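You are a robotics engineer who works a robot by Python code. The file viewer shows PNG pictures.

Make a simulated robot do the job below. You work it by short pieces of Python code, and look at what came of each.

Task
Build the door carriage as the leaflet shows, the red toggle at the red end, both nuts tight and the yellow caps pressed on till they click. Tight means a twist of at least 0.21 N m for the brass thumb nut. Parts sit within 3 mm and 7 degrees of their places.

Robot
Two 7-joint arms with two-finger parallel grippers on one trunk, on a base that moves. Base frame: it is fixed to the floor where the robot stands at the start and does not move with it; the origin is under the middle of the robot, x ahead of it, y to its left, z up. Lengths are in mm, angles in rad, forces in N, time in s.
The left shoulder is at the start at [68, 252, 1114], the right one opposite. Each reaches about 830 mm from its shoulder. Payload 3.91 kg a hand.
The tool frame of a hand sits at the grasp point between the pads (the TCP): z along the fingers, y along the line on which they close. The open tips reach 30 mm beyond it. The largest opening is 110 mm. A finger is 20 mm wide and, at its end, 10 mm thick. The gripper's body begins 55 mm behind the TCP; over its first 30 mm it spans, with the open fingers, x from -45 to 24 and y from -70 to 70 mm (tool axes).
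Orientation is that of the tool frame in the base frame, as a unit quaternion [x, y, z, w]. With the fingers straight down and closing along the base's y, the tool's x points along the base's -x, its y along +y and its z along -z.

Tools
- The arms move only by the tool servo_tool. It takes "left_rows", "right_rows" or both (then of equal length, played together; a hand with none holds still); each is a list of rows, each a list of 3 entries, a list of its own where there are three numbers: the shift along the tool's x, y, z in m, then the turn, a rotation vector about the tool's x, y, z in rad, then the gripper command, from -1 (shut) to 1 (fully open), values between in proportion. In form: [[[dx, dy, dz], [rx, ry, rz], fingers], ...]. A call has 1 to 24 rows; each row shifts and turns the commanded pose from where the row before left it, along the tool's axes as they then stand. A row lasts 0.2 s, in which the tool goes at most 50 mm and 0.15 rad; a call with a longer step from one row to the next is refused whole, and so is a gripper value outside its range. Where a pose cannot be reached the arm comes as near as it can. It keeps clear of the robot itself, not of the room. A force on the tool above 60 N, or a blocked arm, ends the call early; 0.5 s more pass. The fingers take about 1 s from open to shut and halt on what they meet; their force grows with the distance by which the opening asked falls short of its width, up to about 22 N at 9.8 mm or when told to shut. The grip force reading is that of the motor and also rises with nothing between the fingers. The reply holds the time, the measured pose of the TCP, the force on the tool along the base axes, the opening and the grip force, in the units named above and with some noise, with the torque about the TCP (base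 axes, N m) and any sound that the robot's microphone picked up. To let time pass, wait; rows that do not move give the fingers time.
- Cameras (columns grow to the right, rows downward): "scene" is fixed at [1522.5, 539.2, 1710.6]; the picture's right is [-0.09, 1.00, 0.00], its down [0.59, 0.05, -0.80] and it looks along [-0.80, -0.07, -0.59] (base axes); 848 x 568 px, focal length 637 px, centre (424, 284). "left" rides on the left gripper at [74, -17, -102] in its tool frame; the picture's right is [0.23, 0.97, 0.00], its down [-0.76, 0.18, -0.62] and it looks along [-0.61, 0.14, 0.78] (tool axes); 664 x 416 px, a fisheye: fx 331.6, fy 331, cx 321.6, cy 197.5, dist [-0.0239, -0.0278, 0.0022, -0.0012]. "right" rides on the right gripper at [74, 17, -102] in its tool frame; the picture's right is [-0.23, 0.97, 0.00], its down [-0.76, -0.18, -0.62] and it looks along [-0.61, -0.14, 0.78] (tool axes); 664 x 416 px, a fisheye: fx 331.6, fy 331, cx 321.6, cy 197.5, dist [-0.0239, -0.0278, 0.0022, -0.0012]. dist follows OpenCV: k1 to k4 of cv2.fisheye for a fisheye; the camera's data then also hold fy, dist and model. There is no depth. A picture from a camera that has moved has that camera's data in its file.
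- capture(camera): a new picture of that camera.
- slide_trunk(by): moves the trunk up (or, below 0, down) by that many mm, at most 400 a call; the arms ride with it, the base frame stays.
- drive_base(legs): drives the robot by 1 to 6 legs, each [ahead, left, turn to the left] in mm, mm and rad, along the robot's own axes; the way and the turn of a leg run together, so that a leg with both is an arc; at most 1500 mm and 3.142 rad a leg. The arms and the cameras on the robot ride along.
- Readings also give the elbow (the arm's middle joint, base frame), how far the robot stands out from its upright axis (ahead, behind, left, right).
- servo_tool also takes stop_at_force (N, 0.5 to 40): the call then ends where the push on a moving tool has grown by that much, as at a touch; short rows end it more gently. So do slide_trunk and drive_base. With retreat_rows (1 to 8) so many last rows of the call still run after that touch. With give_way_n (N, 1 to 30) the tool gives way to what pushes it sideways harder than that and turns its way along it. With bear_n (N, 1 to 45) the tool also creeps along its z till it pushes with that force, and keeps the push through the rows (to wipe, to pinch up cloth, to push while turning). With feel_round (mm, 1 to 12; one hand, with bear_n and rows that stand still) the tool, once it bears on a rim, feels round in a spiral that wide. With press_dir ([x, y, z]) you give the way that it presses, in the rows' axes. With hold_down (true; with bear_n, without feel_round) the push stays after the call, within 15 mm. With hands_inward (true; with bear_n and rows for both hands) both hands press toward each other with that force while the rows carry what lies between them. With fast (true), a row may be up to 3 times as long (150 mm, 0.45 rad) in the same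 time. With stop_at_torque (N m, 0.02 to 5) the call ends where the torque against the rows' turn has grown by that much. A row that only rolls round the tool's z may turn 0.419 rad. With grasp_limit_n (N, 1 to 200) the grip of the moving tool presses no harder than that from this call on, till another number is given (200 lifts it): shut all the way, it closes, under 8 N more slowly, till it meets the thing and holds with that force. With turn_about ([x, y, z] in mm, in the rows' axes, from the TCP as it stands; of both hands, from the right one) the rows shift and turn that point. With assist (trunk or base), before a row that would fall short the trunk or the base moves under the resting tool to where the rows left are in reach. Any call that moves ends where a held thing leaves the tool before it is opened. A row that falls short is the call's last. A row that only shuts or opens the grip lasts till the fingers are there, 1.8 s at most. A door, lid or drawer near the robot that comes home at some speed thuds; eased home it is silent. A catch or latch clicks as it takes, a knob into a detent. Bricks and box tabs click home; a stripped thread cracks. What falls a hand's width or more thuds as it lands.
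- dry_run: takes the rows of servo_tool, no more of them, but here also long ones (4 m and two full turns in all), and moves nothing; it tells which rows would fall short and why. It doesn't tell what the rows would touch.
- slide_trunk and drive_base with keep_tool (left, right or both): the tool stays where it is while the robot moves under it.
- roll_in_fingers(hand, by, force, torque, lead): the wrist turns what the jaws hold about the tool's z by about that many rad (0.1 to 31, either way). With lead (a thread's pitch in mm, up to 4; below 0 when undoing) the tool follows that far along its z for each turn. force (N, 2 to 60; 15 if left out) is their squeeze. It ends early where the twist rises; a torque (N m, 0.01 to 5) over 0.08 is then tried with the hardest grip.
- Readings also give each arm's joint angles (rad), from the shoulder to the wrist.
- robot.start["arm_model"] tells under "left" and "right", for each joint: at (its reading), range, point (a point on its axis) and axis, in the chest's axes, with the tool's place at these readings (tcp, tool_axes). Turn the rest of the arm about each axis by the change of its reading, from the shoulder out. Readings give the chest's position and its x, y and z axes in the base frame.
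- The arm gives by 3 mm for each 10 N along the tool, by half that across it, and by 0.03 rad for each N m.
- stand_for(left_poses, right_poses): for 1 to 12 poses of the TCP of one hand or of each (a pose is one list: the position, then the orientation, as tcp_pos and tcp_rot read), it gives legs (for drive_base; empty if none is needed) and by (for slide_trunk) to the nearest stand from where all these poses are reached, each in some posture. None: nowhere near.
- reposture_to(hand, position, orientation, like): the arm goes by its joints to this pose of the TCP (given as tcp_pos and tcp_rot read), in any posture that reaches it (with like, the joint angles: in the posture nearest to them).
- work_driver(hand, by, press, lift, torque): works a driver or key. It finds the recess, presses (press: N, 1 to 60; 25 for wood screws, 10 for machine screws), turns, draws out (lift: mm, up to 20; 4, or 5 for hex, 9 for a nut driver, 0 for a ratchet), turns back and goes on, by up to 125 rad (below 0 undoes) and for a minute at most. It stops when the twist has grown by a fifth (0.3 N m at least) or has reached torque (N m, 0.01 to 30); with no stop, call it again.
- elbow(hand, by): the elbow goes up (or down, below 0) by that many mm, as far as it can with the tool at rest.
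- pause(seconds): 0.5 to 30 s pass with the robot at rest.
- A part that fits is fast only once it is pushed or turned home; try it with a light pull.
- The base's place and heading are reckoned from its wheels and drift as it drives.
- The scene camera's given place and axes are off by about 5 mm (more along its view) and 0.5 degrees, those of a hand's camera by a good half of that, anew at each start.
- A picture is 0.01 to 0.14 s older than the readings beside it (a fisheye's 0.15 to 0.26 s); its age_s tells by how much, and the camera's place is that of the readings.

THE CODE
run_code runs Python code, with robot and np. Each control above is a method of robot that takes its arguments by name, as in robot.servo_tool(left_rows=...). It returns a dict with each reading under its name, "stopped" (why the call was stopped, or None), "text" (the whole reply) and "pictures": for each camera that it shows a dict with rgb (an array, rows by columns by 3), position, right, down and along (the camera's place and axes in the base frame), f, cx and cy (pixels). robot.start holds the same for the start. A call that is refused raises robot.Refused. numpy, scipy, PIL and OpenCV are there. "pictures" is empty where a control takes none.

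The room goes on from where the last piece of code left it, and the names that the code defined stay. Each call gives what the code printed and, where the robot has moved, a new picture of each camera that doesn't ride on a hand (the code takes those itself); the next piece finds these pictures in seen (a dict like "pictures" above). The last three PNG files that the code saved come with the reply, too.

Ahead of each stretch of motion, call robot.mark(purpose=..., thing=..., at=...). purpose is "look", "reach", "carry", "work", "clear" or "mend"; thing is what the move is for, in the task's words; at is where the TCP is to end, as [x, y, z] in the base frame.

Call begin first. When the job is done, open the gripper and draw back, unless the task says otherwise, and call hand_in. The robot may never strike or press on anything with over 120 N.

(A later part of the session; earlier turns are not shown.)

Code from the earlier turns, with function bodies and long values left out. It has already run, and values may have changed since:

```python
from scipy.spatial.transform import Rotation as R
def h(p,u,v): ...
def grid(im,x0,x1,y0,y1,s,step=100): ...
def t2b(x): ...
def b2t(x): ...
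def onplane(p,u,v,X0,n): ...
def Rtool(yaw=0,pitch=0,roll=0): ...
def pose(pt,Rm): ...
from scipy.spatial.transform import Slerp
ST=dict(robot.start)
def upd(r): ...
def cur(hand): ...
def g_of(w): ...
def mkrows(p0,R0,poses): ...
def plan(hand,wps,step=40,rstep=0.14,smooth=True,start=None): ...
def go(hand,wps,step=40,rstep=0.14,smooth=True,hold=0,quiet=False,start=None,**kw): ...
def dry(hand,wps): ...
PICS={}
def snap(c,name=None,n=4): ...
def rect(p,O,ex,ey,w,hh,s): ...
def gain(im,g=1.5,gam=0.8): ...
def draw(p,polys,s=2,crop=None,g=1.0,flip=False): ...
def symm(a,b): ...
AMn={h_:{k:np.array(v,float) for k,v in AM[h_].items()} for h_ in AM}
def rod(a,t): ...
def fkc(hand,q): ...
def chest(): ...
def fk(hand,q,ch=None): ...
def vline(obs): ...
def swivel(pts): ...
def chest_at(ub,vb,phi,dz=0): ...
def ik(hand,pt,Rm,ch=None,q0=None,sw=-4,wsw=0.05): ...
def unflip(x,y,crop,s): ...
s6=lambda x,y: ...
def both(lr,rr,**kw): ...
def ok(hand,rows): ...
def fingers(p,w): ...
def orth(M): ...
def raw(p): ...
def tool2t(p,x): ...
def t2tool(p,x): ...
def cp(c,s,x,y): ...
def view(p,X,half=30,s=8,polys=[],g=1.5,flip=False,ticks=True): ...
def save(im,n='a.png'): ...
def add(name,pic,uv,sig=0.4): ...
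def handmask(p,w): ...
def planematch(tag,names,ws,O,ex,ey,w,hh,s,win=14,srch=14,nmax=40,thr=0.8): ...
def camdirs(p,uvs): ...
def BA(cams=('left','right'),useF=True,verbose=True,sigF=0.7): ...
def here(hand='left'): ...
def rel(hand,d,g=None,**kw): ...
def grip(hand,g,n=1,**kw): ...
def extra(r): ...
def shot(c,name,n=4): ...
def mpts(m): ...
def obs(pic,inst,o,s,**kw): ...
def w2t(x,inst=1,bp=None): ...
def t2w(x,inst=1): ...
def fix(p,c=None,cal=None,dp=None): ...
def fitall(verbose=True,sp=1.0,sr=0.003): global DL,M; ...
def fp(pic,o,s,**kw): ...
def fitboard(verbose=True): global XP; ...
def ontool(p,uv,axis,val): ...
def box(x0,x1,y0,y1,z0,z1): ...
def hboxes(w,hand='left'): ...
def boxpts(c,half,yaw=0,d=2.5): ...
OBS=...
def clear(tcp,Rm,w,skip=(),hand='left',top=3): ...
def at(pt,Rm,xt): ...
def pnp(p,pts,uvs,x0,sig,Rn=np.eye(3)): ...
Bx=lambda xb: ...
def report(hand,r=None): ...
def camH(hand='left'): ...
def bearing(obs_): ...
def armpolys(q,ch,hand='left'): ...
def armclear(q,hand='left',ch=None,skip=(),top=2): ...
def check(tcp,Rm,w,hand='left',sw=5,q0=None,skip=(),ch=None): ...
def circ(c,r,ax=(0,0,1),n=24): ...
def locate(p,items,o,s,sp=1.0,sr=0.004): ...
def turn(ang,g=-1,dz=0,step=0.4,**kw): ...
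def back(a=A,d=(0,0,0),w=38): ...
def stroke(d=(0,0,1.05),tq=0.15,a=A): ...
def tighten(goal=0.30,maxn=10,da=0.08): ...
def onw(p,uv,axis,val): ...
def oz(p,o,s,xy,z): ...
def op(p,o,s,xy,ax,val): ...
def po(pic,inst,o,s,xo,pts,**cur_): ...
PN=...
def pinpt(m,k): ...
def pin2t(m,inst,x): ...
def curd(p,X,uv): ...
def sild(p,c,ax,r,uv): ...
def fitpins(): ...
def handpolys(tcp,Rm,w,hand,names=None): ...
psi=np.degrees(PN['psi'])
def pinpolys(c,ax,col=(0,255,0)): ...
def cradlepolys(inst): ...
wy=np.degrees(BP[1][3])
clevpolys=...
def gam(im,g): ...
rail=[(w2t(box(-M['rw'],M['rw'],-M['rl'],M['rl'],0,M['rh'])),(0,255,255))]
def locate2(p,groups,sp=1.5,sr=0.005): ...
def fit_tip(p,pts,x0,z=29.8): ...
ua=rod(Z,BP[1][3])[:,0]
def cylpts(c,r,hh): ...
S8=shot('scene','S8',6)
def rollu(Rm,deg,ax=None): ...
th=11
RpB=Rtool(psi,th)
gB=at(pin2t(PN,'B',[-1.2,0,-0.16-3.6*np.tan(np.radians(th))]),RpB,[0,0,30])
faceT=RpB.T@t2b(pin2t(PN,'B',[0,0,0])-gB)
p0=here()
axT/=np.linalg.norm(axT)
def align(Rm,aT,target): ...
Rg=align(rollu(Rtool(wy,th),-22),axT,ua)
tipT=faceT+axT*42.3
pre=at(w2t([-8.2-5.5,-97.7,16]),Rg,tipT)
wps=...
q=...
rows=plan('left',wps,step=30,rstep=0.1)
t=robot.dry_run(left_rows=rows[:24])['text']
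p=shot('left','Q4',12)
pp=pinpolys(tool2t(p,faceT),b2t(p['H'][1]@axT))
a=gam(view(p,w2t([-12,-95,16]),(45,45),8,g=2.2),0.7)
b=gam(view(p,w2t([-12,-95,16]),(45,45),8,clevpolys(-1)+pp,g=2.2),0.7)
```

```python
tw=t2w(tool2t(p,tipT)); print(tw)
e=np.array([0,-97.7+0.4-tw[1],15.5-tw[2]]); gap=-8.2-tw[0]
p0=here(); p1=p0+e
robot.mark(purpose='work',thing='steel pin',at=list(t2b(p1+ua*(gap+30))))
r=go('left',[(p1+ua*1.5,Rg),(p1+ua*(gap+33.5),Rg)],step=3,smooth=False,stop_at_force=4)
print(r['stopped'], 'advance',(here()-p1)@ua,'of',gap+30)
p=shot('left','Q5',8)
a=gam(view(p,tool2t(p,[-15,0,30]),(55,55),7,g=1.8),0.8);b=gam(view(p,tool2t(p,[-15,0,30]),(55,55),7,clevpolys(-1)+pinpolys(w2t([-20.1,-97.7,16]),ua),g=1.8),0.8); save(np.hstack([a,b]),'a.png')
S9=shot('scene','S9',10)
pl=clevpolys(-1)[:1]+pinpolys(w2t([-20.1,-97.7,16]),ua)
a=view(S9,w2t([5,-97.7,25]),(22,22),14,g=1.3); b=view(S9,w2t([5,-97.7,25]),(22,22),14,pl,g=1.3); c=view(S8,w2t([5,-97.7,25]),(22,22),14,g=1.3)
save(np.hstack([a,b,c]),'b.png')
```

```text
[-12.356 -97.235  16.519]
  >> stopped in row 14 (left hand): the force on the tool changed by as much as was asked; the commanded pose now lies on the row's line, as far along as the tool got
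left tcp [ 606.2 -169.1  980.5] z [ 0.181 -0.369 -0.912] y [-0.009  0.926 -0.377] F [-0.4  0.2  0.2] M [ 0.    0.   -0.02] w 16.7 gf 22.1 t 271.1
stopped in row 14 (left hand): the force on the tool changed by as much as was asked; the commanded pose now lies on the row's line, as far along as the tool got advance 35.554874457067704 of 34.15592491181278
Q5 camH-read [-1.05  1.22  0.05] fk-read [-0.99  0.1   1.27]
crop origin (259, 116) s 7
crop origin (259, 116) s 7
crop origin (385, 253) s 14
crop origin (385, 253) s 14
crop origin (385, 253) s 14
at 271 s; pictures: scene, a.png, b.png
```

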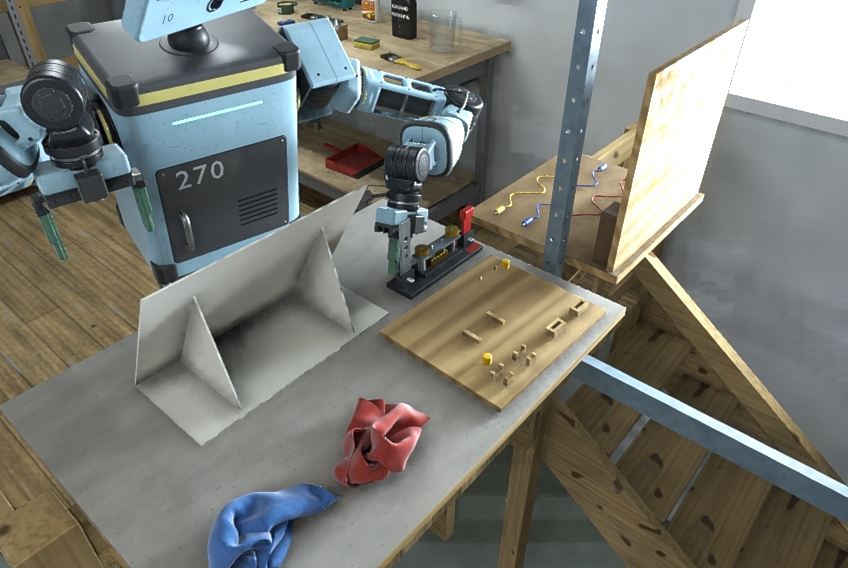

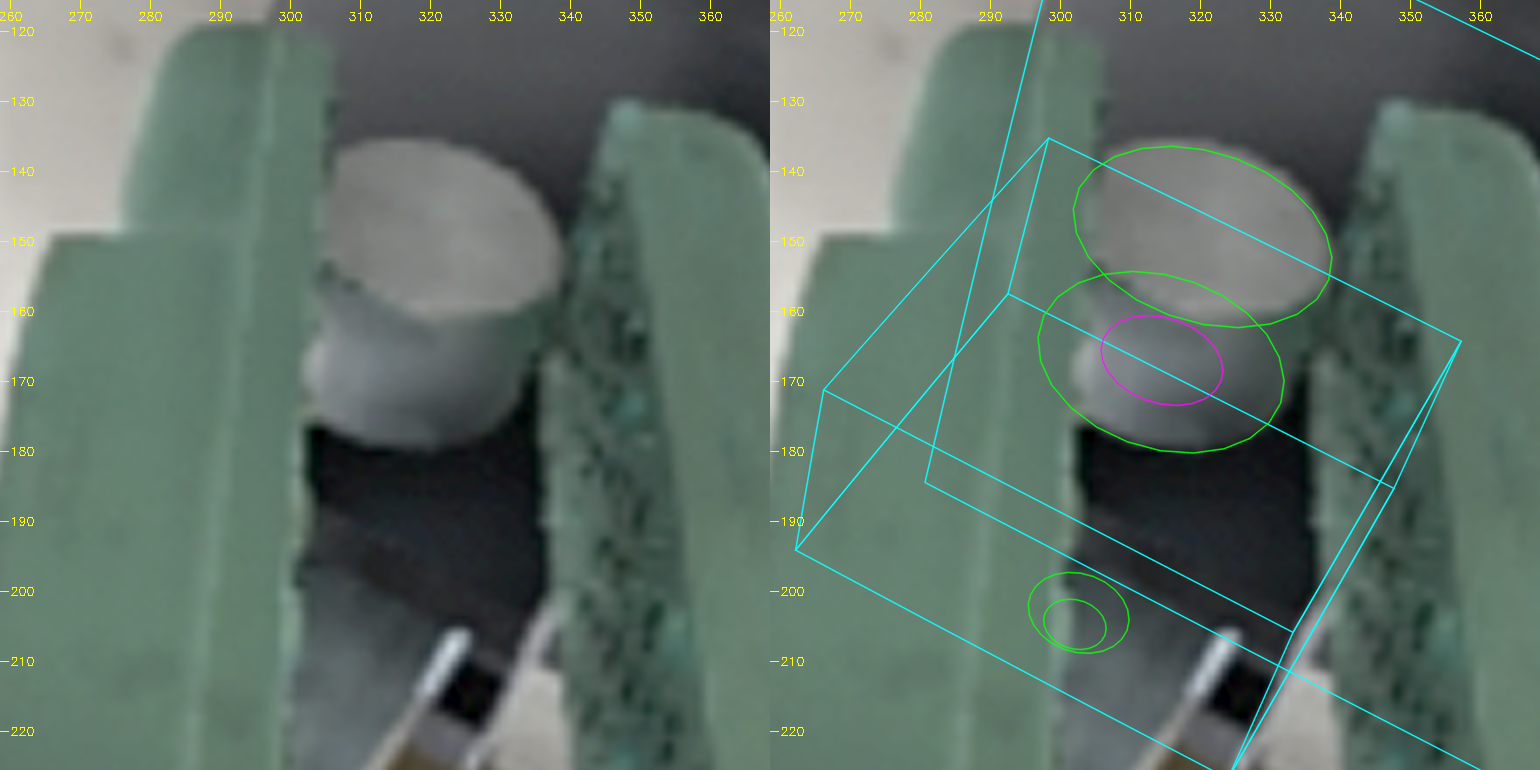

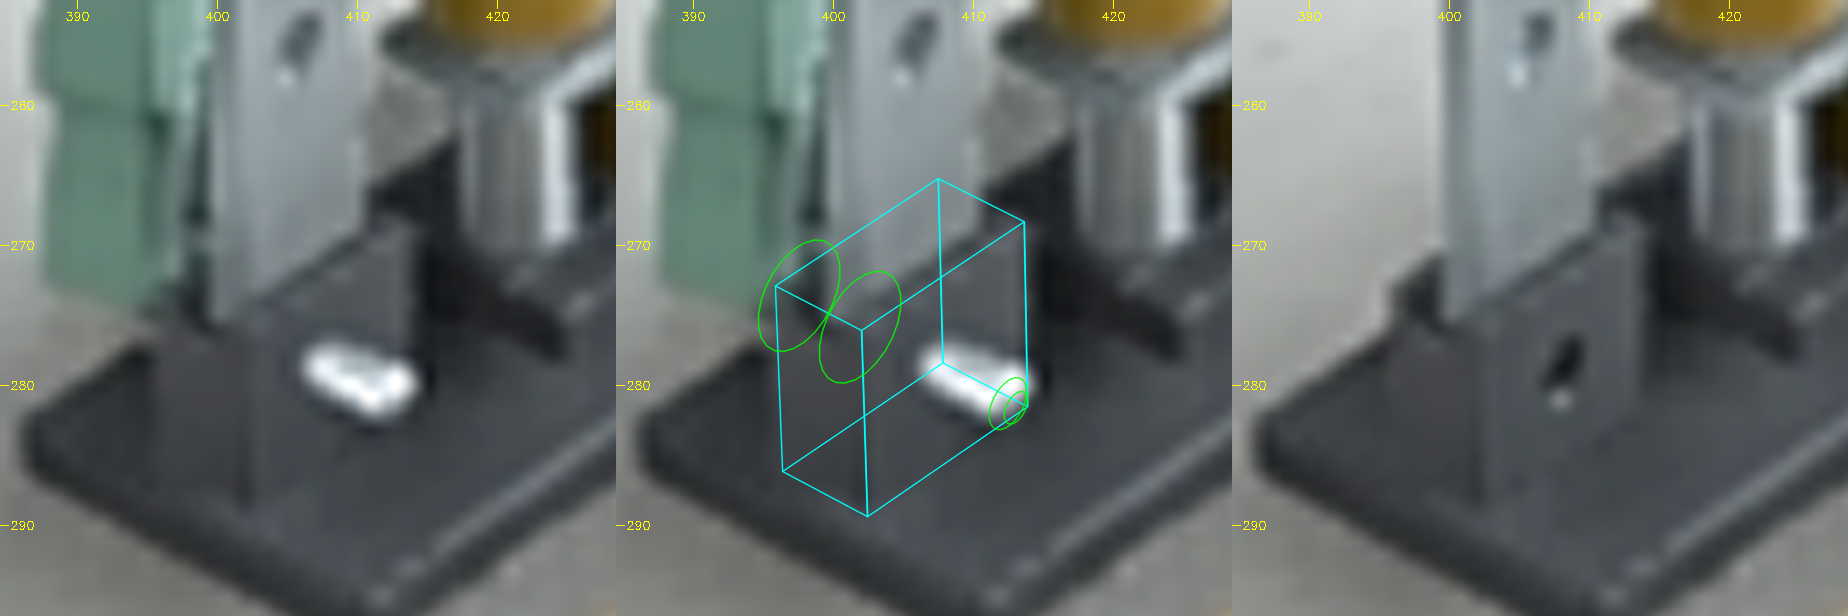

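```python
for inst in 'AB':
    for i in '12':
        OBS['cr'+inst+i]=boxpts(pin2t(PN,inst,[PN['x'+i]+PN['cw']/2,0,-8.5]),(PN['cw']/2,PN['W'+i],8.5),psi,1.5)
OBS['rest1']=boxpts((835,-152,941),(23,5,4.5)); OBS['rest2']=boxpts((833,-222,941),(23,5,4.5))
OBS['peg1']=boxpts((740.4,-19.7,940),(2.5,2.5,4),d=1)
beta=60; cb,sb=np.cos(np.radians(beta)),np.sin(np.radians(beta))
capAx=np.array([sb,0,-cb]); fwT=np.array([cb,0,sb])
capO=np.array([-10,0,30])-1.5*fwT-3.2*capAx; print(capO)
for yw in (-50,-58,-66):
    Rc=Rtool(yw,beta,180); P=at([889,-256.2,936.5],Rc,capO); print('cap2',yw,P.round()); q=check(P,Rc,26,sw=-8,q0=[1.7,.7,-1.4,1.4,-1.6,1,0.4],skip=('cap2',))
for yw in (-55,-63,-70):
    Rc=Rtool(yw,beta,180); P=at([752.2,1.5,936.5],Rc,capO); print('cap1',yw,P.round()); q=check(P,Rc,26,sw=-8,q0=[1.7,1.2,-1.4,1.4,-1.6,1,0.4],skip=('cap1',))
Rp=Rtool(wy,beta-90,180)
for sg in (-1,1):
    for a in (36,8.5):
        P=at(w2t([a,sg*97.7,16]),Rp,capO); print('press',sg,a,P.round()); q=check(P,Rp,16,sw=-8,q0=[1.7,.9,-1.4,1.4,-1.4,1.8,1.0],skip=('cap2','cap1') if sg>0 else ('cap2',))
for sg,pt,rl in [(-1,35,0),(-1,30,-5),(1,35,15),(1,30,22),(1,35,25)]:
    Rb=rollu(Rtool(wy,pt),rl); P=at(w2t([-20.1,sg*97.7,17]),Rb,[-10,0,30]); print('back',sg,pt,rl,P.round()); q=check(P,Rb,0,hand='right',sw=-8); print('    elbow',b2t(fk('right',q)[2][3]).round())
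```

```text
[-13.521   0.     30.301]
cap2 -50 [ 876. -241.  963.]
q [ 1.25  0.77 -1.32  1.43 -1.87  0.35 -0.06] err 0.0 [(5, 'togH', 'fa'), (11, 'togH', 'fa')] [(8.4, 'crA1', 'tip-1'), (17.3, 'rest1', 'cbox'), (17.7, 'rest2', 'fin1')]
cap2 -58 [ 879. -240.  963.]
q [ 1.26  0.76 -1.31  1.33 -1.35  0.41 -0.64] err 0.0 [(11, 'togH', 'fa'), (19, 'togH', 'fa')] [(5.8, 'crA1', 'tip-1'), (13.6, 'rest1', 'cbox'), (15.9, 'rest2', 'fin1')]
cap2 -66 [ 881. -238.  963.]
q [ 1.29  0.72 -1.31  1.2  -1.02  0.55 -1.03] err 0.0 [(20, 'togH', 'fa'), (27, 'togH', 'fa2')] [(3.3, 'crA1', 'tip-1'), (12.3, 'rest1', 'cbox'), (12.9, 'crB1', 'fin-1')]
cap1 -55 [741.  17. 963.]
q [ 0.    1.19 -0.01  1.73 -1.09  0.67 -1.1 ] err 0.0 [(68, 'togH', 'wr'), (77, 'togS', 'wr')] [(2.7, 'peg1', 'tip1'), (13.3, 'clevR', 'rail'), (14.8, 'togH', 'rail')]
cap1 -63 [743.  19. 963.]
q [ 0.15  1.2  -0.14  1.62 -0.96  0.82 -1.28] err 0.0 [(63, 'post', 'wr'), (83, 'togH', 'wr')] [(5.4, 'peg1', 'tip1'), (15.5, 'post', 'rail'), (19.6, 'post', 'blue')]
cap1 -70 [746.  20. 963.]
q [ 0.34  1.23 -0.34  1.52 -0.84  0.93 -1.43] err 0.0 [(46, 'post', 'wr'), (97, 'togH', 'wr')] [(6.2, 'post', 'rail'), (7.5, 'peg1', 'tip1'), (10.2, 'post', 'blue')]
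press -1 36 [ 696. -180.  974.]
q [ 1.46  0.65 -1.4   1.39 -1.38  1.82  0.97] err 0.0 [(72, 'bar', 'fa'), (72, 'bar', 'fa')] [(15.5, 'plate', 'tip-1'), (15.5, 'plate', 'tip1'), (31.0, 'clevG', 'tip-1')]
press -1 8.5 [ 668. -180.  974.]
q [ 1.44  0.7  -1.39  1.53 -1.37  1.79  1.05] err 0.0 [(57, 'bar', 'fa'), (62, 'bar', 'fa')] [(3.5, 'clevG', 'tip-1'), (3.5, 'clevG', 'tip1'), (4.5, 'plate', 'tip-1')]
press 1 36 [698.  15. 974.]
q [ 1.3   1.01 -1.18  1.41 -1.52  1.95  0.61] err 0.0 [(16, 'post', 'fa'), (29, 'post', 'wr')] [(15.5, 'plate', 'tip-1'), (15.5, 'plate', 'tip1'), (31.0, 'clevR', 'tip-1')]
press 1 8.5 [671.  16. 974.]
q [ 1.22  1.08 -1.12  1.55 -1.5   1.94  0.68] err 0.0 [(31, 'post', 'wr'), (36, 'post', 'fa')] [(3.5, 'clevR', 'tip-1'), (3.5, 'clevR', 'tip1'), (4.5, 'plate', 'tip-1')]
back -1 35 0 [ 587. -179.  974.]
q [ 1.49 -0.34 -1.72  1.55 -2.44  1.6  -1.42] err 0.0 [(23, 'leaflet', 'fa'), (25, 'leaflet', 'fa')] [(6.4, 'plate', 'tip-1'), (6.4, 'plate', 'tip1'), (11.9, 'clevG', 'tip-1')]
    elbow [ 490. -485. 1156.]
back -1 30 -5 [ 589. -177.  976.]
q [ 1.51 -0.39 -1.7   1.45 -2.33  1.64 -1.51] err 0.0 [(22, 'leaflet', 'fa'), (23, 'leaflet', 'fa')] [(7.4, 'plate', 'tip1'), (8.2, 'plate', 'tip-1'), (11.9, 'clevG', 'tip-1')]
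    elbow [ 488. -469. 1163.]
back 1 35 15 [590.  12. 973.]
q [ 1.18 -0.4  -1.57  1.42 -2.77  1.3  -1.49] err 105.7 [(17, 'leaflet', 'fa'), (19, 'leaflet', 'fa')] [(4.5, 'plate', 'tip-1'), (6.7, 'plate', 'tip1'), (11.9, 'clevR', 'tip-1')]
    elbow [ 448. -456. 1079.]
back 1 30 22 [591.   9. 975.]
q [ 1.23 -0.4  -1.57  1.39 -2.65  1.19 -1.44] err 87.1 [(12, 'leaflet', 'fa'), (13, 'leaflet', 'fa')] [(5.5, 'plate', 'tip-1'), (8.8, 'plate', 'tip1'), (11.9, 'clevR', 'tip-1')]
    elbow [ 456. -458. 1092.]
back 1 35 25 [590.   9. 972.]
q [ 1.15 -0.4  -1.57  1.4  -2.81  1.19 -1.4 ] err 81.6 [(15, 'leaflet', 'fa'), (16, 'leaflet', 'fa')] [(3.7, 'plate', 'tip-1'), (7.3, 'plate', 'tip1'), (11.9, 'clevR', 'tip-1')]
    elbow [ 444. -455. 1073.]
at 271 s; pictures: none, as the robot has not moved
```

```python
def capgrip(beta,r=1.0,hh=3.2):
    cb,sb=np.cos(np.radians(beta)),np.sin(np.radians(beta))
    ax=np.array([sb,0,-cb]); fw=np.array([cb,0,sb]); return np.array([-10,0,30])-r*fw-hh*ax,ax
for beta,r_ in ((50,-1),(54,0)):
    capO,capAx=capgrip(beta,r_)
    for yw in (-48,-55):
        Rc=Rtool(yw,beta,180); P=at([889,-256.2,936.5],Rc,capO); print('cap2',beta,yw,P.round())
        for sw in (-5,-18): q=check(P,Rc,24,sw=sw,q0=[1.7,.7,-1.4,1.4,-1.6,1,0.4],skip=('cap2',))
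    Rp=Rtool(wy,beta-90,180)
    for a in (36,8.5):
        P=at(w2t([a,-97.7,16]),Rp,capO); print('press',a,P.round()); q=check(P,Rp,16,sw=-8,q0=[1.7,.9,-1.4,1.4,-1.4,1.8,1.0],skip=('cap2',))
for pt in (35,42,48):
    for sw in (-15,10):
        Rb=Rtool(wy,pt); P=at(w2t([-20.1,-97.7,17]),Rb,[-10,0,30]); print('back',pt,sw,P.round()); q=check(P,Rb,0,hand='right',sw=sw); print('    elbow',b2t(fk('right',q)[2][3]).round(),clear(P,Rb,0,skip=('plate','clevG'),hand='right'))
print(swivel(fk('left',ST['left_joint angles'])[2]), swivel(fk('left',PICS['Q2']['q'])[2]))
print(AMn['right']['range'])
```

```text
cap2 50 -48 [ 877. -243.  967.]
q [ 1.38  0.75 -1.42  1.42 -1.92  0.54  0.1 ] err 0.0 [(38, 'togH', 'fa'), (46, 'togH', 'fa')] [(8.1, 'crA1', 'tip-1'), (22.2, 'crB1', 'tip-1'), (23.1, 'rest2', 'fin1')]
q [ 1.19  0.71 -1.12  1.42 -2.    0.68  0.  ] err 0.0 [(15, 'togH', 'fa'), (20, 'togH', 'fa2')] [(8.1, 'crA1', 'tip-1'), (22.2, 'crB1', 'tip-1'), (23.1, 'rest2', 'fin1')]
cap2 50 -55 [ 879. -242.  967.]
q [ 1.38  0.74 -1.41  1.35 -1.63  0.54 -0.26] err 0.0 [(41, 'togH', 'fa'), (49, 'togH', 'fa')] [(5.7, 'crA1', 'tip-1'), (20.6, 'crB1', 'fin-1'), (21.2, 'crB1', 'tip-1')]
q [ 1.21  0.7  -1.12  1.35 -1.77  0.69 -0.29] err 0.0 [(19, 'togH', 'fa'), (23, 'togH', 'fa2')] [(5.7, 'crA1', 'tip-1'), (20.6, 'crB1', 'fin-1'), (21.2, 'crB1', 'tip-1')]
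press 36 [ 699. -180.  972.]
q [ 1.46  0.57 -1.4   1.19 -1.29  1.94  0.89] err 0.0 [(72, 'togH', 'el'), (73, 'togH', 'fa2')] [(16.8, 'plate', 'tip-1'), (16.8, 'plate', 'tip1'), (31.0, 'clevG', 'tip-1')]
press 8.5 [ 672. -180.  972.]
q [ 1.43  0.63 -1.4   1.35 -1.26  1.9   0.98] err 0.0 [(66, 'bar', 'fa'), (67, 'bar', 'fa')] [(3.6, 'clevG', 'tip-1'), (3.6, 'clevG', 'tip1'), (4.2, 'plate', 'tip-1')]
cap2 54 -48 [ 877. -243.  965.]
q [ 1.34  0.76 -1.41  1.44 -1.96  0.45  0.12] err 0.0 [(27, 'togH', 'fa'), (33, 'togH', 'fa')] [(8.4, 'crA1', 'tip-1'), (21.2, 'rest2', 'fin1'), (22.2, 'crB1', 'tip-1')]
q [ 1.16  0.72 -1.11  1.44 -2.01  0.59 -0.01] err 0.0 [(3, 'togH', 'fa'), (12, 'togH', 'fa2')] [(8.4, 'crA1', 'tip-1'), (21.2, 'rest2', 'fin1'), (22.2, 'crB1', 'tip-1')]
cap2 54 -55 [ 878. -241.  965.]
q [ 1.35  0.76 -1.4   1.36 -1.59  0.46 -0.31] err 0.0 [(30, 'togH', 'fa'), (37, 'togH', 'fa')] [(6.1, 'crA1', 'tip-1'), (19.6, 'rest2', 'fin1'), (20.3, 'crB1', 'fin-1')]
q [ 1.17  0.71 -1.1   1.36 -1.74  0.61 -0.34] err 0.0 [(8, 'togH', 'fa'), (14, 'togH', 'fa2')] [(6.1, 'crA1', 'tip-1'), (19.6, 'rest2', 'fin1'), (20.3, 'crB1', 'fin-1')]
press 36 [ 698. -180.  973.]
q [ 1.46  0.6  -1.4   1.27 -1.32  1.89  0.92] err 0.0 [(75, 'bar', 'fa'), (75, 'togH', 'el')] [(16.4, 'plate', 'tip-1'), (16.4, 'plate', 'tip1'), (31.0, 'clevG', 'tip-1')]
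press 8.5 [ 670. -180.  973.]
q [ 1.44  0.66 -1.4   1.42 -1.3   1.85  1.01] err 0.0 [(63, 'bar', 'fa'), (64, 'bar', 'fa')] [(3.5, 'clevG', 'tip-1'), (3.5, 'clevG', 'tip1'), (4.3, 'plate', 'tip-1')]
back 35 -15 [ 587. -179.  974.]
q [ 1.41 -0.33 -1.66  1.55 -2.53  1.66 -1.49] err 0.0 [(20, 'leaflet', 'fa'), (23, 'leaflet', 'fa')] [(6.4, 'plate', 'tip-1'), (6.4, 'plate', 'tip1'), (11.9, 'clevG', 'tip-1')]
    elbow [ 483. -486. 1132.] [(17.0, 'bar', 'tip1'), (17.1, 'bar', 'tip-1'), (18.8, 'leaflet', 'rail')]
back 35 10 [ 587. -179.  974.]
q [ 1.71 -0.39 -1.88  1.55 -2.23  1.44 -1.26] err 0.0 [(37, 'leaflet', 'fa'), (37, 'leaflet', 'fa')] [(6.4, 'plate', 'tip-1'), (6.4, 'plate', 'tip1'), (11.9, 'clevG', 'tip-1')]
    elbow [ 498. -473. 1217.] [(17.0, 'bar', 'tip1'), (17.1, 'bar', 'tip-1'), (18.8, 'leaflet', 'rail')]
back 42 -15 [ 585. -179.  971.]
q [ 1.37 -0.33 -1.71  1.59 -2.67  1.69 -1.45] err 0.0 [(23, 'leaflet', 'fa'), (27, 'leaflet', 'fa')] [(4.0, 'plate', 'tip-1'), (4.0, 'plate', 'tip1'), (11.9, 'clevG', 'tip-1')]
    elbow [ 479. -485. 1122.] [(17.0, 'bar', 'tip1'), (17.1, 'bar', 'tip-1'), (18.8, 'leaflet', 'rail')]
back 42 10 [ 585. -179.  971.]
q [ 1.68 -0.4  -1.92  1.59 -2.37  1.5  -1.19] err 0.0 [(39, 'leaflet', 'fa'), (40, 'leaflet', 'fa')] [(4.0, 'plate', 'tip-1'), (4.0, 'plate', 'tip1'), (11.9, 'clevG', 'tip-1')]
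    elbow [ 496. -468. 1208.] [(17.0, 'bar', 'tip1'), (17.1, 'bar', 'tip-1'), (18.8, 'leaflet', 'rail')]
back 48 -15 [ 584. -179.  968.]
q [ 1.35 -0.33 -1.76  1.61 -2.8   1.71 -1.42] err 0.0 [(26, 'leaflet', 'fa'), (28, 'leaflet', 'el')] [(2.1, 'plate', 'tip-1'), (2.1, 'plate', 'tip1'), (11.9, 'clevG', 'tip-1')]
    elbow [ 474. -483. 1113.] [(17.0, 'bar', 'tip1'), (17.1, 'bar', 'tip-1'), (18.9, 'leaflet', 'rail')]
back 48 10 [ 584. -179.  968.]
q [ 1.61 -0.4  -1.93  1.61 -2.53  1.58 -1.17] err 0.0 [(37, 'leaflet', 'fa'), (39, 'leaflet', 'fa')] [(2.1, 'plate', 'tip-1'), (2.1, 'plate', 'tip1'), (11.9, 'clevG', 'tip-1')]
    elbow [ 493. -468. 1186.] [(17.0, 'bar', 'tip1'), (17.1, 'bar', 'tip-1'), (18.9, 'leaflet', 'rail')]
(np.float64(-10.610249371941764), np.float64(1.0)) (np.float64(-21.823979982604104), np.float64(1.0))
[[-1.152  2.967]
 [-0.401  2.566]
 [-2.566  2.566]
 [ 0.035  2.513]
 [-2.862  2.862]
 [-2.007  2.007]
 [-3.002  3.002]]
at 271 s; pictures: none, as the robot has not moved
```

```python
def jac(hand,q):
    p,Rm,pts,axs=fkc(hand,q); return np.array([np.concatenate([np.cross(a,p-c)/1000,a]) for a,c in zip(axs,pts)]).T
def nullv(hand,q):
    n=np.linalg.svd(jac(hand,q))[2][-1]; return n*np.sign(n[0])
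Q=[(n,p['cam'],p['q']) for n,p in PICS.items() if 'q' in p]
Q.append(('r','right',np.array([2.424,1.122,-1.258,2.299,-1.007,1.915,-1.84]))); Q.append(('l','left',np.array([1.246,1.497,-0.827,2.248,-1.464,1.765,-2.183])))
N_=np.array([nullv(c,q) for n,c,q in Q]); qs=np.array([q for n,c,q in Q])
print(robot.start['left_joint angles'],robot.start['right_joint angles'])
q0_=np.array(robot.start['left_joint angles'])
lam=0.02
qr=q0_+np.linalg.solve(N_.T@N_+lam**2*np.eye(7),N_.T@((N_*(qs-q0_)).sum(1))); print(qr.round(2))
for (n,c,q),nv in zip(Q,N_): print(n,q.round(2),round(nv@(q-q0_),2),round(nv@(q-qr),2),round(swivel(fk(c,q,PICS[n]['ch'] if n in PICS else None)[2])[0]))
```

```text
[2.403, 0.747, -1.292, 1.855, -1.168, 1.967, -1.916] [2.379, 0.588, -1.363, 1.738, -1.239, 1.89, -1.909]
[ 0.54 -4.76 -3.07  2.07 -2.85  1.07 -2.18]
B2 [ 2.19 -0.14 -1.78  0.46 -1.31  1.35 -0.03] 0.24 0.18 14
B3 [ 2.18 -0.14 -1.78  0.46 -1.31  1.35 -0.03] 0.24 0.18 14
B4 [ 2.2  -0.16 -1.77  0.44 -1.31  1.37 -0.04] 0.23 0.18 14
B5 [ 2.42  1.6  -1.75  1.99 -1.46  1.51 -0.22] 0.34 0.45 -6
W0 [ 2.57  1.38 -1.78  1.8  -1.42  1.82 -0.18] 0.41 0.18 -7
W1 [ 2.56  1.23 -1.7   2.24 -1.24  1.73 -0.34] 0.31 -0.02 -2
K0 [ 2.33  0.93 -1.62  1.46 -1.48  1.58 -2.88] 0.25 0.03 -1
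K1 [ 2.33  0.93 -1.62  1.46 -1.48  1.58 -2.88] 0.25 0.03 -1
K2 [ 2.4   0.97 -1.72  1.56 -1.38  1.69 -1.45] 0.3 -0.1 2
K3 [ 2.32  1.03 -1.73  1.67 -1.44  1.6  -1.44] 0.29 -0.12 3
W2 [ 2.46  1.28 -1.73  2.33 -1.35  1.65 -0.32] 0.32 0.01 0
W3 [ 2.44  1.27 -1.73  2.33 -1.37  1.63 -0.31] 0.31 -0.01 0
W4 [ 2.41  1.28 -1.74  2.34 -1.4   1.62 -0.32] 0.31 -0.0 1
G0 [ 2.37  1.06 -1.77  1.68 -1.67  1.69 -1.28] 0.3 -0.14 4
G1 [ 2.33  1.07 -1.78  1.68 -1.7   1.65 -1.28] 0.29 -0.16 5
G2 [ 2.51  1.13 -1.7   2.28 -1.31  1.91 -0.23] 0.22 -0.2 2
G3 [ 2.49  1.13 -1.7   2.29 -1.33  1.89 -0.22] 0.22 -0.2 2
G4 [ 2.43  1.15 -1.72  2.32 -1.4   1.85 -0.22] 0.24 -0.19 3
H0 [ 2.27  1.05 -1.73  1.72 -2.05  1.15  1.01] 0.75 0.32 4
H1 [ 2.23  1.   -1.76  1.62 -2.06  1.07  1.  ] 0.82 0.3 6
H2 [ 2.22  0.99 -1.76  1.6  -2.06  1.06  1.  ] 0.82 0.3 6
H3 [ 2.22  0.99 -1.76  1.6  -2.07  1.06  1.  ] 0.82 0.3 6
H4 [ 2.22  1.62 -1.5   2.26 -0.96  1.23 -0.76] 0.01 0.1 -7
H5 [ 2.15  1.64 -1.55  2.27 -1.02  1.14 -0.82] -0.02 0.09 -3
T0 [ 2.25  1.02 -1.57  1.84 -1.44  1.7  -0.57] 0.08 -0.09 -2
T1 [ 2.18  1.03 -1.58  1.85 -1.49  1.64 -0.58] 0.09 -0.1 -1
T2 [ 2.18  1.03 -1.58  1.86 -1.5   1.64 -0.57] 0.09 -0.1 0
T3 [ 2.33  1.25 -1.46  2.28 -1.27  1.78 -0.31] 0.01 -0.04 -6
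T4 [ 2.27  1.27 -1.49  2.31 -1.34  1.73 -0.31] 0.02 -0.04 -5
N0 [ 2.18  0.72 -1.53  1.57 -1.48  1.68 -0.49] 0.01 -0.02 -1
N1 [ 2.14  0.72 -1.55  1.59 -1.51  1.65 -0.3 ] 0.02 -0.04 -1
N2 [ 2.14  0.73 -1.55  1.59 -1.51  1.65 -0.3 ] 0.02 -0.04 -1
N3 [ 2.28  1.1  -1.43  2.28 -1.28  1.76  0.03] -0.09 -0.08 -5
N4 [ 2.27  1.1  -1.43  2.28 -1.29  1.75  0.03] -0.09 -0.09 -4
N5 [ 2.02  1.07 -1.16  2.28 -1.34  1.87 -2.55] -0.22 0.22 -12
N6 [ 2.02  1.07 -1.16  2.27 -1.33  1.87 -2.55] -0.21 0.22 -12
N7 [ 2.    1.07 -1.16  2.28 -1.35  1.86 -2.55] -0.23 0.2 -12
N8 [ 1.74  1.   -0.86  2.29 -1.4   2.01 -2.52] -0.59 0.46 -22
N9 [ 1.97  1.08 -1.12  2.29 -1.36  1.87 -2.54] -0.28 0.22 -13
N10 [ 2.06  1.09 -1.23  2.29 -1.34  1.82 -0.89] -0.27 0.04 -10
N11 [ 2.06  1.09 -1.23  2.29 -1.34  1.82 -0.88] -0.27 0.04 -10
N12 [ 2.05  1.09 -1.21  2.29 -1.35  1.83 -1.03] -0.28 0.06 -10
N13 [ 2.08  0.81 -1.37  1.69 -1.53  1.78 -0.47] -0.16 0.08 -8
N14 [ 2.08  0.43 -1.4   1.31 -1.6   1.74 -0.47] -0.18 0.18 -8
N15 [ 2.06  0.44 -1.44  1.33 -1.6   1.7  -0.46] -0.14 0.15 -6
N16 [ 2.18  1.39 -1.3   2.26 -1.29  1.86 -0.44] -0.17 -0.09 -10
N17 [ 2.14  1.4  -1.31  2.28 -1.33  1.82 -0.45] -0.18 -0.1 -9
N18 [ 1.97  1.39 -1.14  2.29 -1.36  1.84 -2.53] -0.33 -0.14 -10
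N19 [ 1.96  1.4  -1.15  2.29 -1.36  1.83 -1.48] -0.36 -0.18 -10
U0 [ 2.28  0.6  -1.49  0.65 -1.62  1.83 -1.3 ] -0.13 -0.07 -8
U1 [ 2.23  0.64 -1.48  0.72 -1.62  1.78 -1.27] -0.12 -0.07 -7
U2 [ 2.37  1.47 -1.35  2.17 -1.23  1.98 -0.59] -0.01 0.04 -15
U3 [ 2.34  1.49 -1.36  2.19 -1.26  1.95 -0.61] -0.02 0.03 -14
U4 [ 2.28  1.52 -1.38  2.22 -1.31  1.87 -0.63] -0.03 0.02 -11
V0 [ 2.28  0.54 -1.48  0.68 -1.61  1.83 -1.22] -0.13 -0.06 -8
V1 [ 2.27  0.48 -1.47  0.66 -1.61  1.83 -1.16] -0.14 -0.04 -7
V2 [ 2.56  0.89 -1.53  2.12 -1.08  1.76 -0.09] 0.0 -0.16 2
V3 [ 2.54  0.9  -1.54  2.13 -1.1   1.75 -0.09] 0.01 -0.16 2
V4 [ 2.48  0.92 -1.56  2.18 -1.16  1.7  -0.07] 0.04 -0.16 2
P0 [ 2.21  0.25 -1.61  0.74 -1.48  1.66 -2.48] 0.07 0.06 3
P1 [ 2.18  0.26 -1.61  0.77 -1.49  1.64 -2.46] 0.07 0.06 3
P2 [ 2.18  0.26 -1.61  0.77 -1.48  1.64 -2.46] 0.07 0.06 3
P3 [ 2.22  0.25 -1.6   0.74 -1.48  1.68 -2.47] 0.07 0.07 3
P4 [ 2.26  1.7  -1.49  2.45 -1.38  1.76 -2.17] 0.01 0.18 -8
P5 [ 2.23  1.62 -1.49  2.35 -1.41  1.74 -2.2 ] 0.01 0.11 -7
Q0 [ 1.52  0.36 -1.16  0.87 -2.07  1.49 -2.53] -0.86 -0.23 -22
Q1 [ 1.5   0.35 -1.17  0.83 -2.08  1.45 -2.55] -0.85 -0.26 -22
Q2 [ 1.5   0.35 -1.17  0.83 -2.07  1.45 -2.55] -0.85 -0.26 -22
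Q3 [ 1.53  0.36 -1.16  0.85 -2.06  1.5  -2.54] -0.85 -0.23 -22
Q4 [ 0.96  1.18 -1.05  2.47 -2.08  1.23 -1.67] -0.82 -0.29 -9
Q5 [ 0.99  1.14 -1.03  2.35 -2.01  1.23 -1.76] -0.8 -0.2 -11
r [ 2.42  1.12 -1.26  2.3  -1.01  1.92 -1.84] 0.03 0.22 -13
l [ 1.25  1.5  -0.83  2.25 -1.46  1.76 -2.18] -1.09 -0.85 -8
at 271 s; pictures: none, as the robot has not moved
```

```python
def step_to(hand,q,P,Rm,ch=None,it=6):
    c,Rc=chest() if ch is None else ch; lo,hi=AMn[hand]['range'].T; q=np.array(q,float)
    for _ in range(it):
        p,Rq,_pts=fk(hand,q,(c,Rc)); e=np.concatenate([Rc.T@(t2b(P)-p)/1000,Rc.T@R.from_matrix(Rm@Rq.T).as_rotvec()])
        J=jac(hand,q); free=np.ones(7,bool)
        for k in range(3):
            Jf=J*free; dq=Jf.T@np.linalg.solve(Jf@Jf.T+1e-5*np.eye(6),e)
            bad=((q+dq<lo)&(q<=lo+1e-6))|((q+dq>hi)&(q>=hi-1e-6))
            if not bad.any(): break
            free&=~bad
        q=np.clip(q+dq,lo,hi)
    p,Rq,_pts=fk(hand,q,(c,Rc)); return q,np.linalg.norm(t2b(P)-p)+300*R.from_matrix(Rm@Rq.T).magnitude()
def sim(hand,wps,q0=None,w=20,skip=(),ch=None,verbose=True,n=8):
    q=np.array(ST[hand+'_joint angles'] if q0 is None else q0,float); p,R0,_=fk(hand,q,ch); P0=b2t(p); out=[]
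    for w_ in wps:
        P1,R1=np.asarray(w_[0],float),w_[1]; sl=Slerp([0,1],R.from_matrix([R0,R1])); ac=[];hc=[];em=0
        for t in np.linspace(0,1,n+1)[1:]:
            P=P0+(P1-P0)*t; Rm=sl(t).as_matrix(); q,e=step_to(hand,q,P,Rm,ch,3); em=max(em,e); out.append(q)
            if verbose: ac+=armclear(q,hand,ch,skip,1); hc+=clear(P,Rm,w,skip,hand,1) if t in (0.25,0.5,0.75,1.0) else []
        if verbose: pts=fk(hand,q,ch)[2]; print(P1.round(),'q',q.round(2),'err %.1f'%em,'sw %.0f'%swivel(pts)[0],'el',b2t(pts[3]).round(),min(ac),min(hc))
        P0,R0=P1,R1
    return out
print(sim('left',[(np.array([720,-70,1095.]),Rtool(-1,5)),(gB+[-35,22,55],RpB),(gB+[0,0,18],RpB)],q0=[1.246,1.497,-0.827,2.248,-1.464,1.765,-2.183],verbose=False)[-1].round(2),PICS['Q0']['q'])
print(sim('left',wps,q0=PICS['Q3']['q'],verbose=False)[-1].round(2),PICS['Q4']['q'])
beta=50; capO,capAx=capgrip(beta,-0.7)
Rc2=Rtool(-50,beta,180); g2=at([889,-256.2,936.5],Rc2,capO)
p0=here(); Rn=cur('left')[1]
wl=[(p0+[-14,4,12],Rn),(np.array([592,-110,1055.]),rollu(Rtool(3,5),-12)),(np.array([650,-85,1085.]),rollu(Rtool(25,5),-14)),(np.array([770,-135,1070.]),Rtool(-100,25,180)),(g2+[-22,26,45],Rtool(-55,48,180)),(g2+[-7,8,14],Rc2),(g2,Rc2)]
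ql=sim('left',wl,w=25,skip=('cap2',))
Rb=Rtool(wy,36); bk=at(w2t([-20.1,-97.7,17]),Rb,[-10,0,30]); zb2=b2t(Rb[:,2])
wr=[(np.array([500,-400,1215.]),Rtool(-6,18)),(np.array([520,-200,1130.]),Rtool(-2,30)),(bk-zb2*80+[0,4,0],Rb),(bk+[-10,0,6],Rb),(bk,Rb)]
qr_=sim('right',wr,w=0)
```

```text
[ 1.5   0.35 -1.1   0.85 -2.12  1.51 -2.55] [ 1.515  0.363 -1.159  0.866 -2.072  1.489 -2.534]
[ 0.96  1.18 -1.06  2.47 -2.08  1.23 -1.66] [ 0.96   1.183 -1.051  2.473 -2.079  1.234 -1.67 ]
[ 592. -165.  992.] q [ 1.    1.17 -1.02  2.41 -1.99  1.24 -1.73] err 0.0 sw -10 el [ 465.  199. 1149.] (58, 'bar', 'wr') (7.1, 'clevG', 'tip-1')
[ 592. -110. 1055.] q [ 1.18  1.25 -0.93  2.39 -1.66  1.53 -1.79] err 0.0 sw -11 el [ 463.  211. 1188.] (79, 'bar', 'wr') (13.9, 'nutG', 'tip1')
[ 650.  -85. 1085.] q [ 1.26  1.22 -0.89  2.17 -1.58  1.61 -1.59] err 0.0 sw -14 el [ 473.  205. 1194.] (134, 'bar', 'wr') (36.5, 'nutG', 'tip-1')
[ 770. -135. 1070.] q [ 1.33  0.88 -0.91  1.55 -1.5   1.61 -0.94] err 0.0 sw -24 el [ 546.  124. 1163.] (57, 'post', 'fa') (56.9, 'nutG', 'tip1')
[ 856. -217. 1012.] q [ 1.11  0.75 -0.87  1.53 -1.89  0.92 -0.22] err 0.0 sw -27 el [ 539.   94. 1100.] (29, 'togH', 'fa') (39.9, 'rest2', 'tip1')
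[ 871. -235.  981.] q [ 1.07  0.68 -0.89  1.46 -2.02  0.82 -0.13] err 0.0 sw -28 el [ 541.   74. 1083.] (4, 'togH', 'fa') (21.9, 'crB1', 'tip-1')
[ 878. -243.  967.] q [ 1.07  0.64 -0.9   1.4  -2.02  0.79 -0.16] err 0.0 sw -29 el [ 544.   62. 1078.] (-1, 'togH', 'fa2') (7.2, 'crA1', 'tip-1')
[ 500. -400. 1215.] q [ 2.02  0.3  -1.26  2.19 -1.46  1.82 -1.35] err 0.0 sw 1 el [ 468. -695. 1333.] (151, 'leaflet', 'el') (88.6, 'leaflet', 'tip1')
[ 520. -200. 1130.] q [ 2.   -0.31 -1.54  1.82 -1.86  1.67 -1.21] err 0.0 sw 11 el [ 497. -496. 1315.] (116, 'leaflet', 'el') (43.3, 'leaflet', 'tip-1')
[ 540. -174. 1038.] q [ 1.82 -0.4  -1.75  1.72 -2.14  1.6  -1.18] err 0.0 sw 10 el [ 498. -467. 1253.] (77, 'leaflet', 'el') (43.1, 'leaflet', 'rail')
[ 577. -179.  980.] q [ 1.73 -0.39 -1.88  1.59 -2.23  1.46 -1.22] err 0.0 sw 11 el [ 498. -471. 1223.] (45, 'leaflet', 'fa') (16.7, 'plate', 'tip-1')
[ 587. -179.  974.] q [ 1.72 -0.39 -1.89  1.56 -2.24  1.44 -1.24] err 0.0 sw 11 el [ 498. -471. 1220.] (38, 'leaflet', 'fa') (6.0, 'plate', 'tip-1')
at 271 s; pictures: none, as the robot has not moved
```

```python
def raise_el(hand,q,by):
    q=np.array(q,float); p,Rm,pts=fk(hand,q); z0=pts[3][2]
    for _ in range(400):
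        n=nullv(hand,q); s_=np.sign(fk(hand,q+n*1e-3)[2][3][2]-fk(hand,q)[2][3][2])*np.sign(by)
        q,_e=step_to(hand,q+s_*n*0.02,b2t(p),Rm,it=2)
        if abs(fk(hand,q)[2][3][2]-z0)>=abs(by): break
    return q
Rp=Rtool(wy,beta-90,180); pr=lambda a,sg=-1,dz=0: at(w2t([a,sg*97.7,15.7+dz]),Rp,capO)
wc=[(g2+[-8,9,28],Rc2),(np.array([800,-205,1020.]),Rtool(-28,10,180)),(pr(52,dz=22),Rtool(-3,-35,180)),(pr(34),Rp),(pr(8.5),Rp)]
for by in (130,170):
    q1=raise_el('left',ql[7],by); print(by,q1.round(2))
    qq=sim('left',wl[1:]+wc,q0=q1,w=25,skip=('cap2',))
Rb=rollu(Rtool(wy,36),4); bk=at(w2t([-20.1,-97.7,17]),Rb,[-10,0,30]); zb2=b2t(Rb[:,2])
wr=[(np.array([500,-400,1215.]),Rtool(-6,18),-1),(np.array([522,-215,1130.]),rollu(Rtool(0,28),5)),(np.array([548,-182,1036.]),rollu(Rtool(wy,34),5)),(bk+[-10,0,3],Rb),(bk,Rb)]
qr_=sim('right',wr,w=0)
rows=plan('right',wr); print(len(rows),robot.dry_run(right_rows=rows)['text'])
```

```text
130 [ 2.12  1.13 -2.28  2.41 -1.97  0.82 -1.51]
[ 592. -110. 1055.] q [ 2.37  1.24 -2.25  2.39 -1.55  1.15 -1.78] err 0.0 sw 12 el [ 464.  210. 1301.] (79, 'bar', 'wr') (13.9, 'nutG', 'tip1')
[ 650.  -85. 1085.] q [ 2.41  1.23 -2.22  2.17 -1.39  1.21 -1.63] err 0.0 sw 11 el [ 464.  208. 1309.] (134, 'bar', 'wr') (36.5, 'nutG', 'tip-1')
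[ 770. -135. 1070.] q [ 2.17  0.9  -2.17  1.55 -0.9   1.09 -1.14] err 0.0 sw 21 el [ 547.  128. 1316.] (56, 'post', 'fa') (56.9, 'nutG', 'tip1')
[ 856. -217. 1012.] q [ 2.04  0.74 -2.33  1.53 -0.93  0.2  -0.44] err 0.0 sw 33 el [ 580.   81. 1293.] (55, 'post', 'fa') (39.9, 'rest2', 'tip1')
[ 871. -235.  981.] q [ 2.01  0.61 -2.43  1.46 -0.91  0.02 -0.33] err 0.0 sw 40 el [ 596.   45. 1288.] (82, 'post', 'fa') (21.9, 'crB1', 'tip-1')
[ 878. -243.  967.] q [ 1.94  0.59 -2.38  1.4  -0.91  0.03 -0.35] err 0.0 sw 39 el [ 601.   37. 1271.] (88, 'bar', 'fa') (7.2, 'crA1', 'tip-1')
[ 870. -234.  995.] q [ 2.05  0.61 -2.45  1.49 -0.9   0.03 -0.32] err 0.0 sw 41 el [ 594.   47. 1299.] (89, 'bar', 'fa') (13.1, 'crA1', 'tip-1')
[ 800. -205. 1020.] q [ 2.27  0.44 -2.52  1.53 -1.07  0.79  0.46] err 7.5 sw 47 el [ 587.   -4. 1371.] (91, 'bar', 'wr') (28.9, 'rest2', 'tip-1')
[ 715. -180.  993.] q [ 2.05  0.37 -2.48  1.21 -0.57  1.48  0.54] err 0.0 sw 47 el [ 610.  -30. 1308.] (115, 'leaflet', 'wr') (42.5, 'plate', 'tip1')
[ 697. -180.  971.] q [ 1.99  0.38 -2.49  1.2  -0.53  1.49  0.56] err 0.0 sw 47 el [ 613.  -29. 1289.] (99, 'bar', 'fa') (15.1, 'plate', 'tip-1')
[ 672. -180.  971.] q [ 2.03  0.41 -2.5   1.35 -0.54  1.42  0.61] err 0.0 sw 47 el [ 610.  -17. 1302.] (87, 'bar', 'fa') (3.5, 'clevG', 'tip-1')
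170 [ 2.32  1.03 -2.53  2.41 -1.99  0.68 -1.43]
[ 592. -110. 1055.] q [ 2.63  1.14 -2.57  2.39 -1.5   0.99 -1.79] err 0.0 sw 21 el [ 465.  197. 1345.] (79, 'bar', 'wr') (13.9, 'nutG', 'tip1')
[ 650.  -85. 1085.] q [ 2.67  1.13 -2.54  2.17 -1.31  1.06 -1.66] err 0.0 sw 20 el [ 462.  196. 1352.] (134, 'bar', 'wr') (36.5, 'nutG', 'tip-1')
[ 770. -135. 1070.] q [ 2.31  0.82 -2.4   1.55 -0.73  1.   -1.24] err 0.0 sw 31 el [ 547.  112. 1348.] (60, 'post', 'fa') (56.9, 'nutG', 'tip1')
[ 856. -217. 1012.] q [ 2.1   0.69 -2.44  1.53 -0.58  0.15 -0.73] err 0.0 sw 38 el [ 583.   70. 1309.] (60, 'post', 'fa') (39.9, 'rest2', 'tip1')
[ 871. -235.  981.] q [ 2.01  0.6  -2.44  1.46 -0.55  0.01 -0.68] err 0.0 sw 41 el [ 597.   43. 1290.] (86, 'post', 'fa') (21.9, 'crB1', 'tip-1')
[ 878. -243.  967.] q [ 1.95  0.58 -2.4   1.4  -0.55  0.02 -0.69] err 0.0 sw 40 el [ 601.   34. 1274.] (88, 'bar', 'fa') (7.2, 'crA1', 'tip-1')
[ 870. -234.  995.] q [ 2.06  0.61 -2.47  1.49 -0.54  0.02 -0.67] err 0.0 sw 42 el [ 594.   44. 1302.] (89, 'bar', 'fa') (13.1, 'crA1', 'tip-1')
[ 800. -205. 1020.] q [ 2.27  0.44 -2.53  1.53 -1.06  0.79  0.46] err 12.8 sw 48 el [ 587.   -4. 1372.] (90, 'bar', 'wr') (28.9, 'rest2', 'tip-1')
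[ 715. -180.  993.] q [ 2.05  0.37 -2.49  1.21 -0.57  1.48  0.54] err 0.0 sw 48 el [ 610.  -31. 1308.] (115, 'leaflet', 'wr') (42.5, 'plate', 'tip1')
[ 697. -180.  971.] q [ 1.99  0.38 -2.49  1.2  -0.53  1.49  0.55] err 0.0 sw 48 el [ 613.  -30. 1289.] (100, 'bar', 'fa') (15.1, 'plate', 'tip-1')
[ 672. -180.  971.] q [ 2.03  0.41 -2.5   1.35 -0.54  1.41  0.6 ] err 0.0 sw 47 el [ 610.  -17. 1302.] (87, 'bar', 'fa') (3.5, 'clevG', 'tip-1')
[ 500. -400. 1215.] q [ 2.02  0.3  -1.26  2.19 -1.46  1.82 -1.35] err 0.0 sw 1 el [ 468. -695. 1333.] (151, 'leaflet', 'el') (88.6, 'leaflet', 'tip1')
[ 522. -215. 1130.] q [ 1.95 -0.21 -1.51  1.91 -1.89  1.62 -1.22] err 0.0 sw 7 el [ 504. -530. 1303.] (103, 'leaflet', 'el') (41.0, 'leaflet', 'tip-1')
[ 548. -182. 1036.] q [ 1.84 -0.33 -1.76  1.77 -2.14  1.5  -1.14] err 0.0 sw 11 el [ 503. -490. 1258.] (75, 'leaflet', 'el') (26.4, 'leaflet', 'rail')
[ 577. -180.  977.] q [ 1.75 -0.37 -1.9   1.63 -2.25  1.39 -1.15] err 0.0 sw 13 el [ 501. -480. 1228.] (44, 'leaflet', 'fa') (11.5, 'leaflet', 'rail')
[ 587. -180.  974.] q [ 1.74 -0.36 -1.91  1.6  -2.25  1.37 -1.17] err 0.0 sw 13 el [ 501. -481. 1226.] (38, 'leaflet', 'fa') (5.5, 'plate', 'tip-1')
16 right hand would fall short: row 14 (row 14: the arm would meet the robot's body; short by 20.0 mm and 0.017 rad; no clear posture reaches the last pose from here; it does with the base 71.0 mm ahead and 71.0 to the left; it does with the tool turned by [-0.209, 0.157, 0.017] rad about the base axes; with assist the robot looks for a place from which the rows are in reach)
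at 271 s; pictures: scene
```

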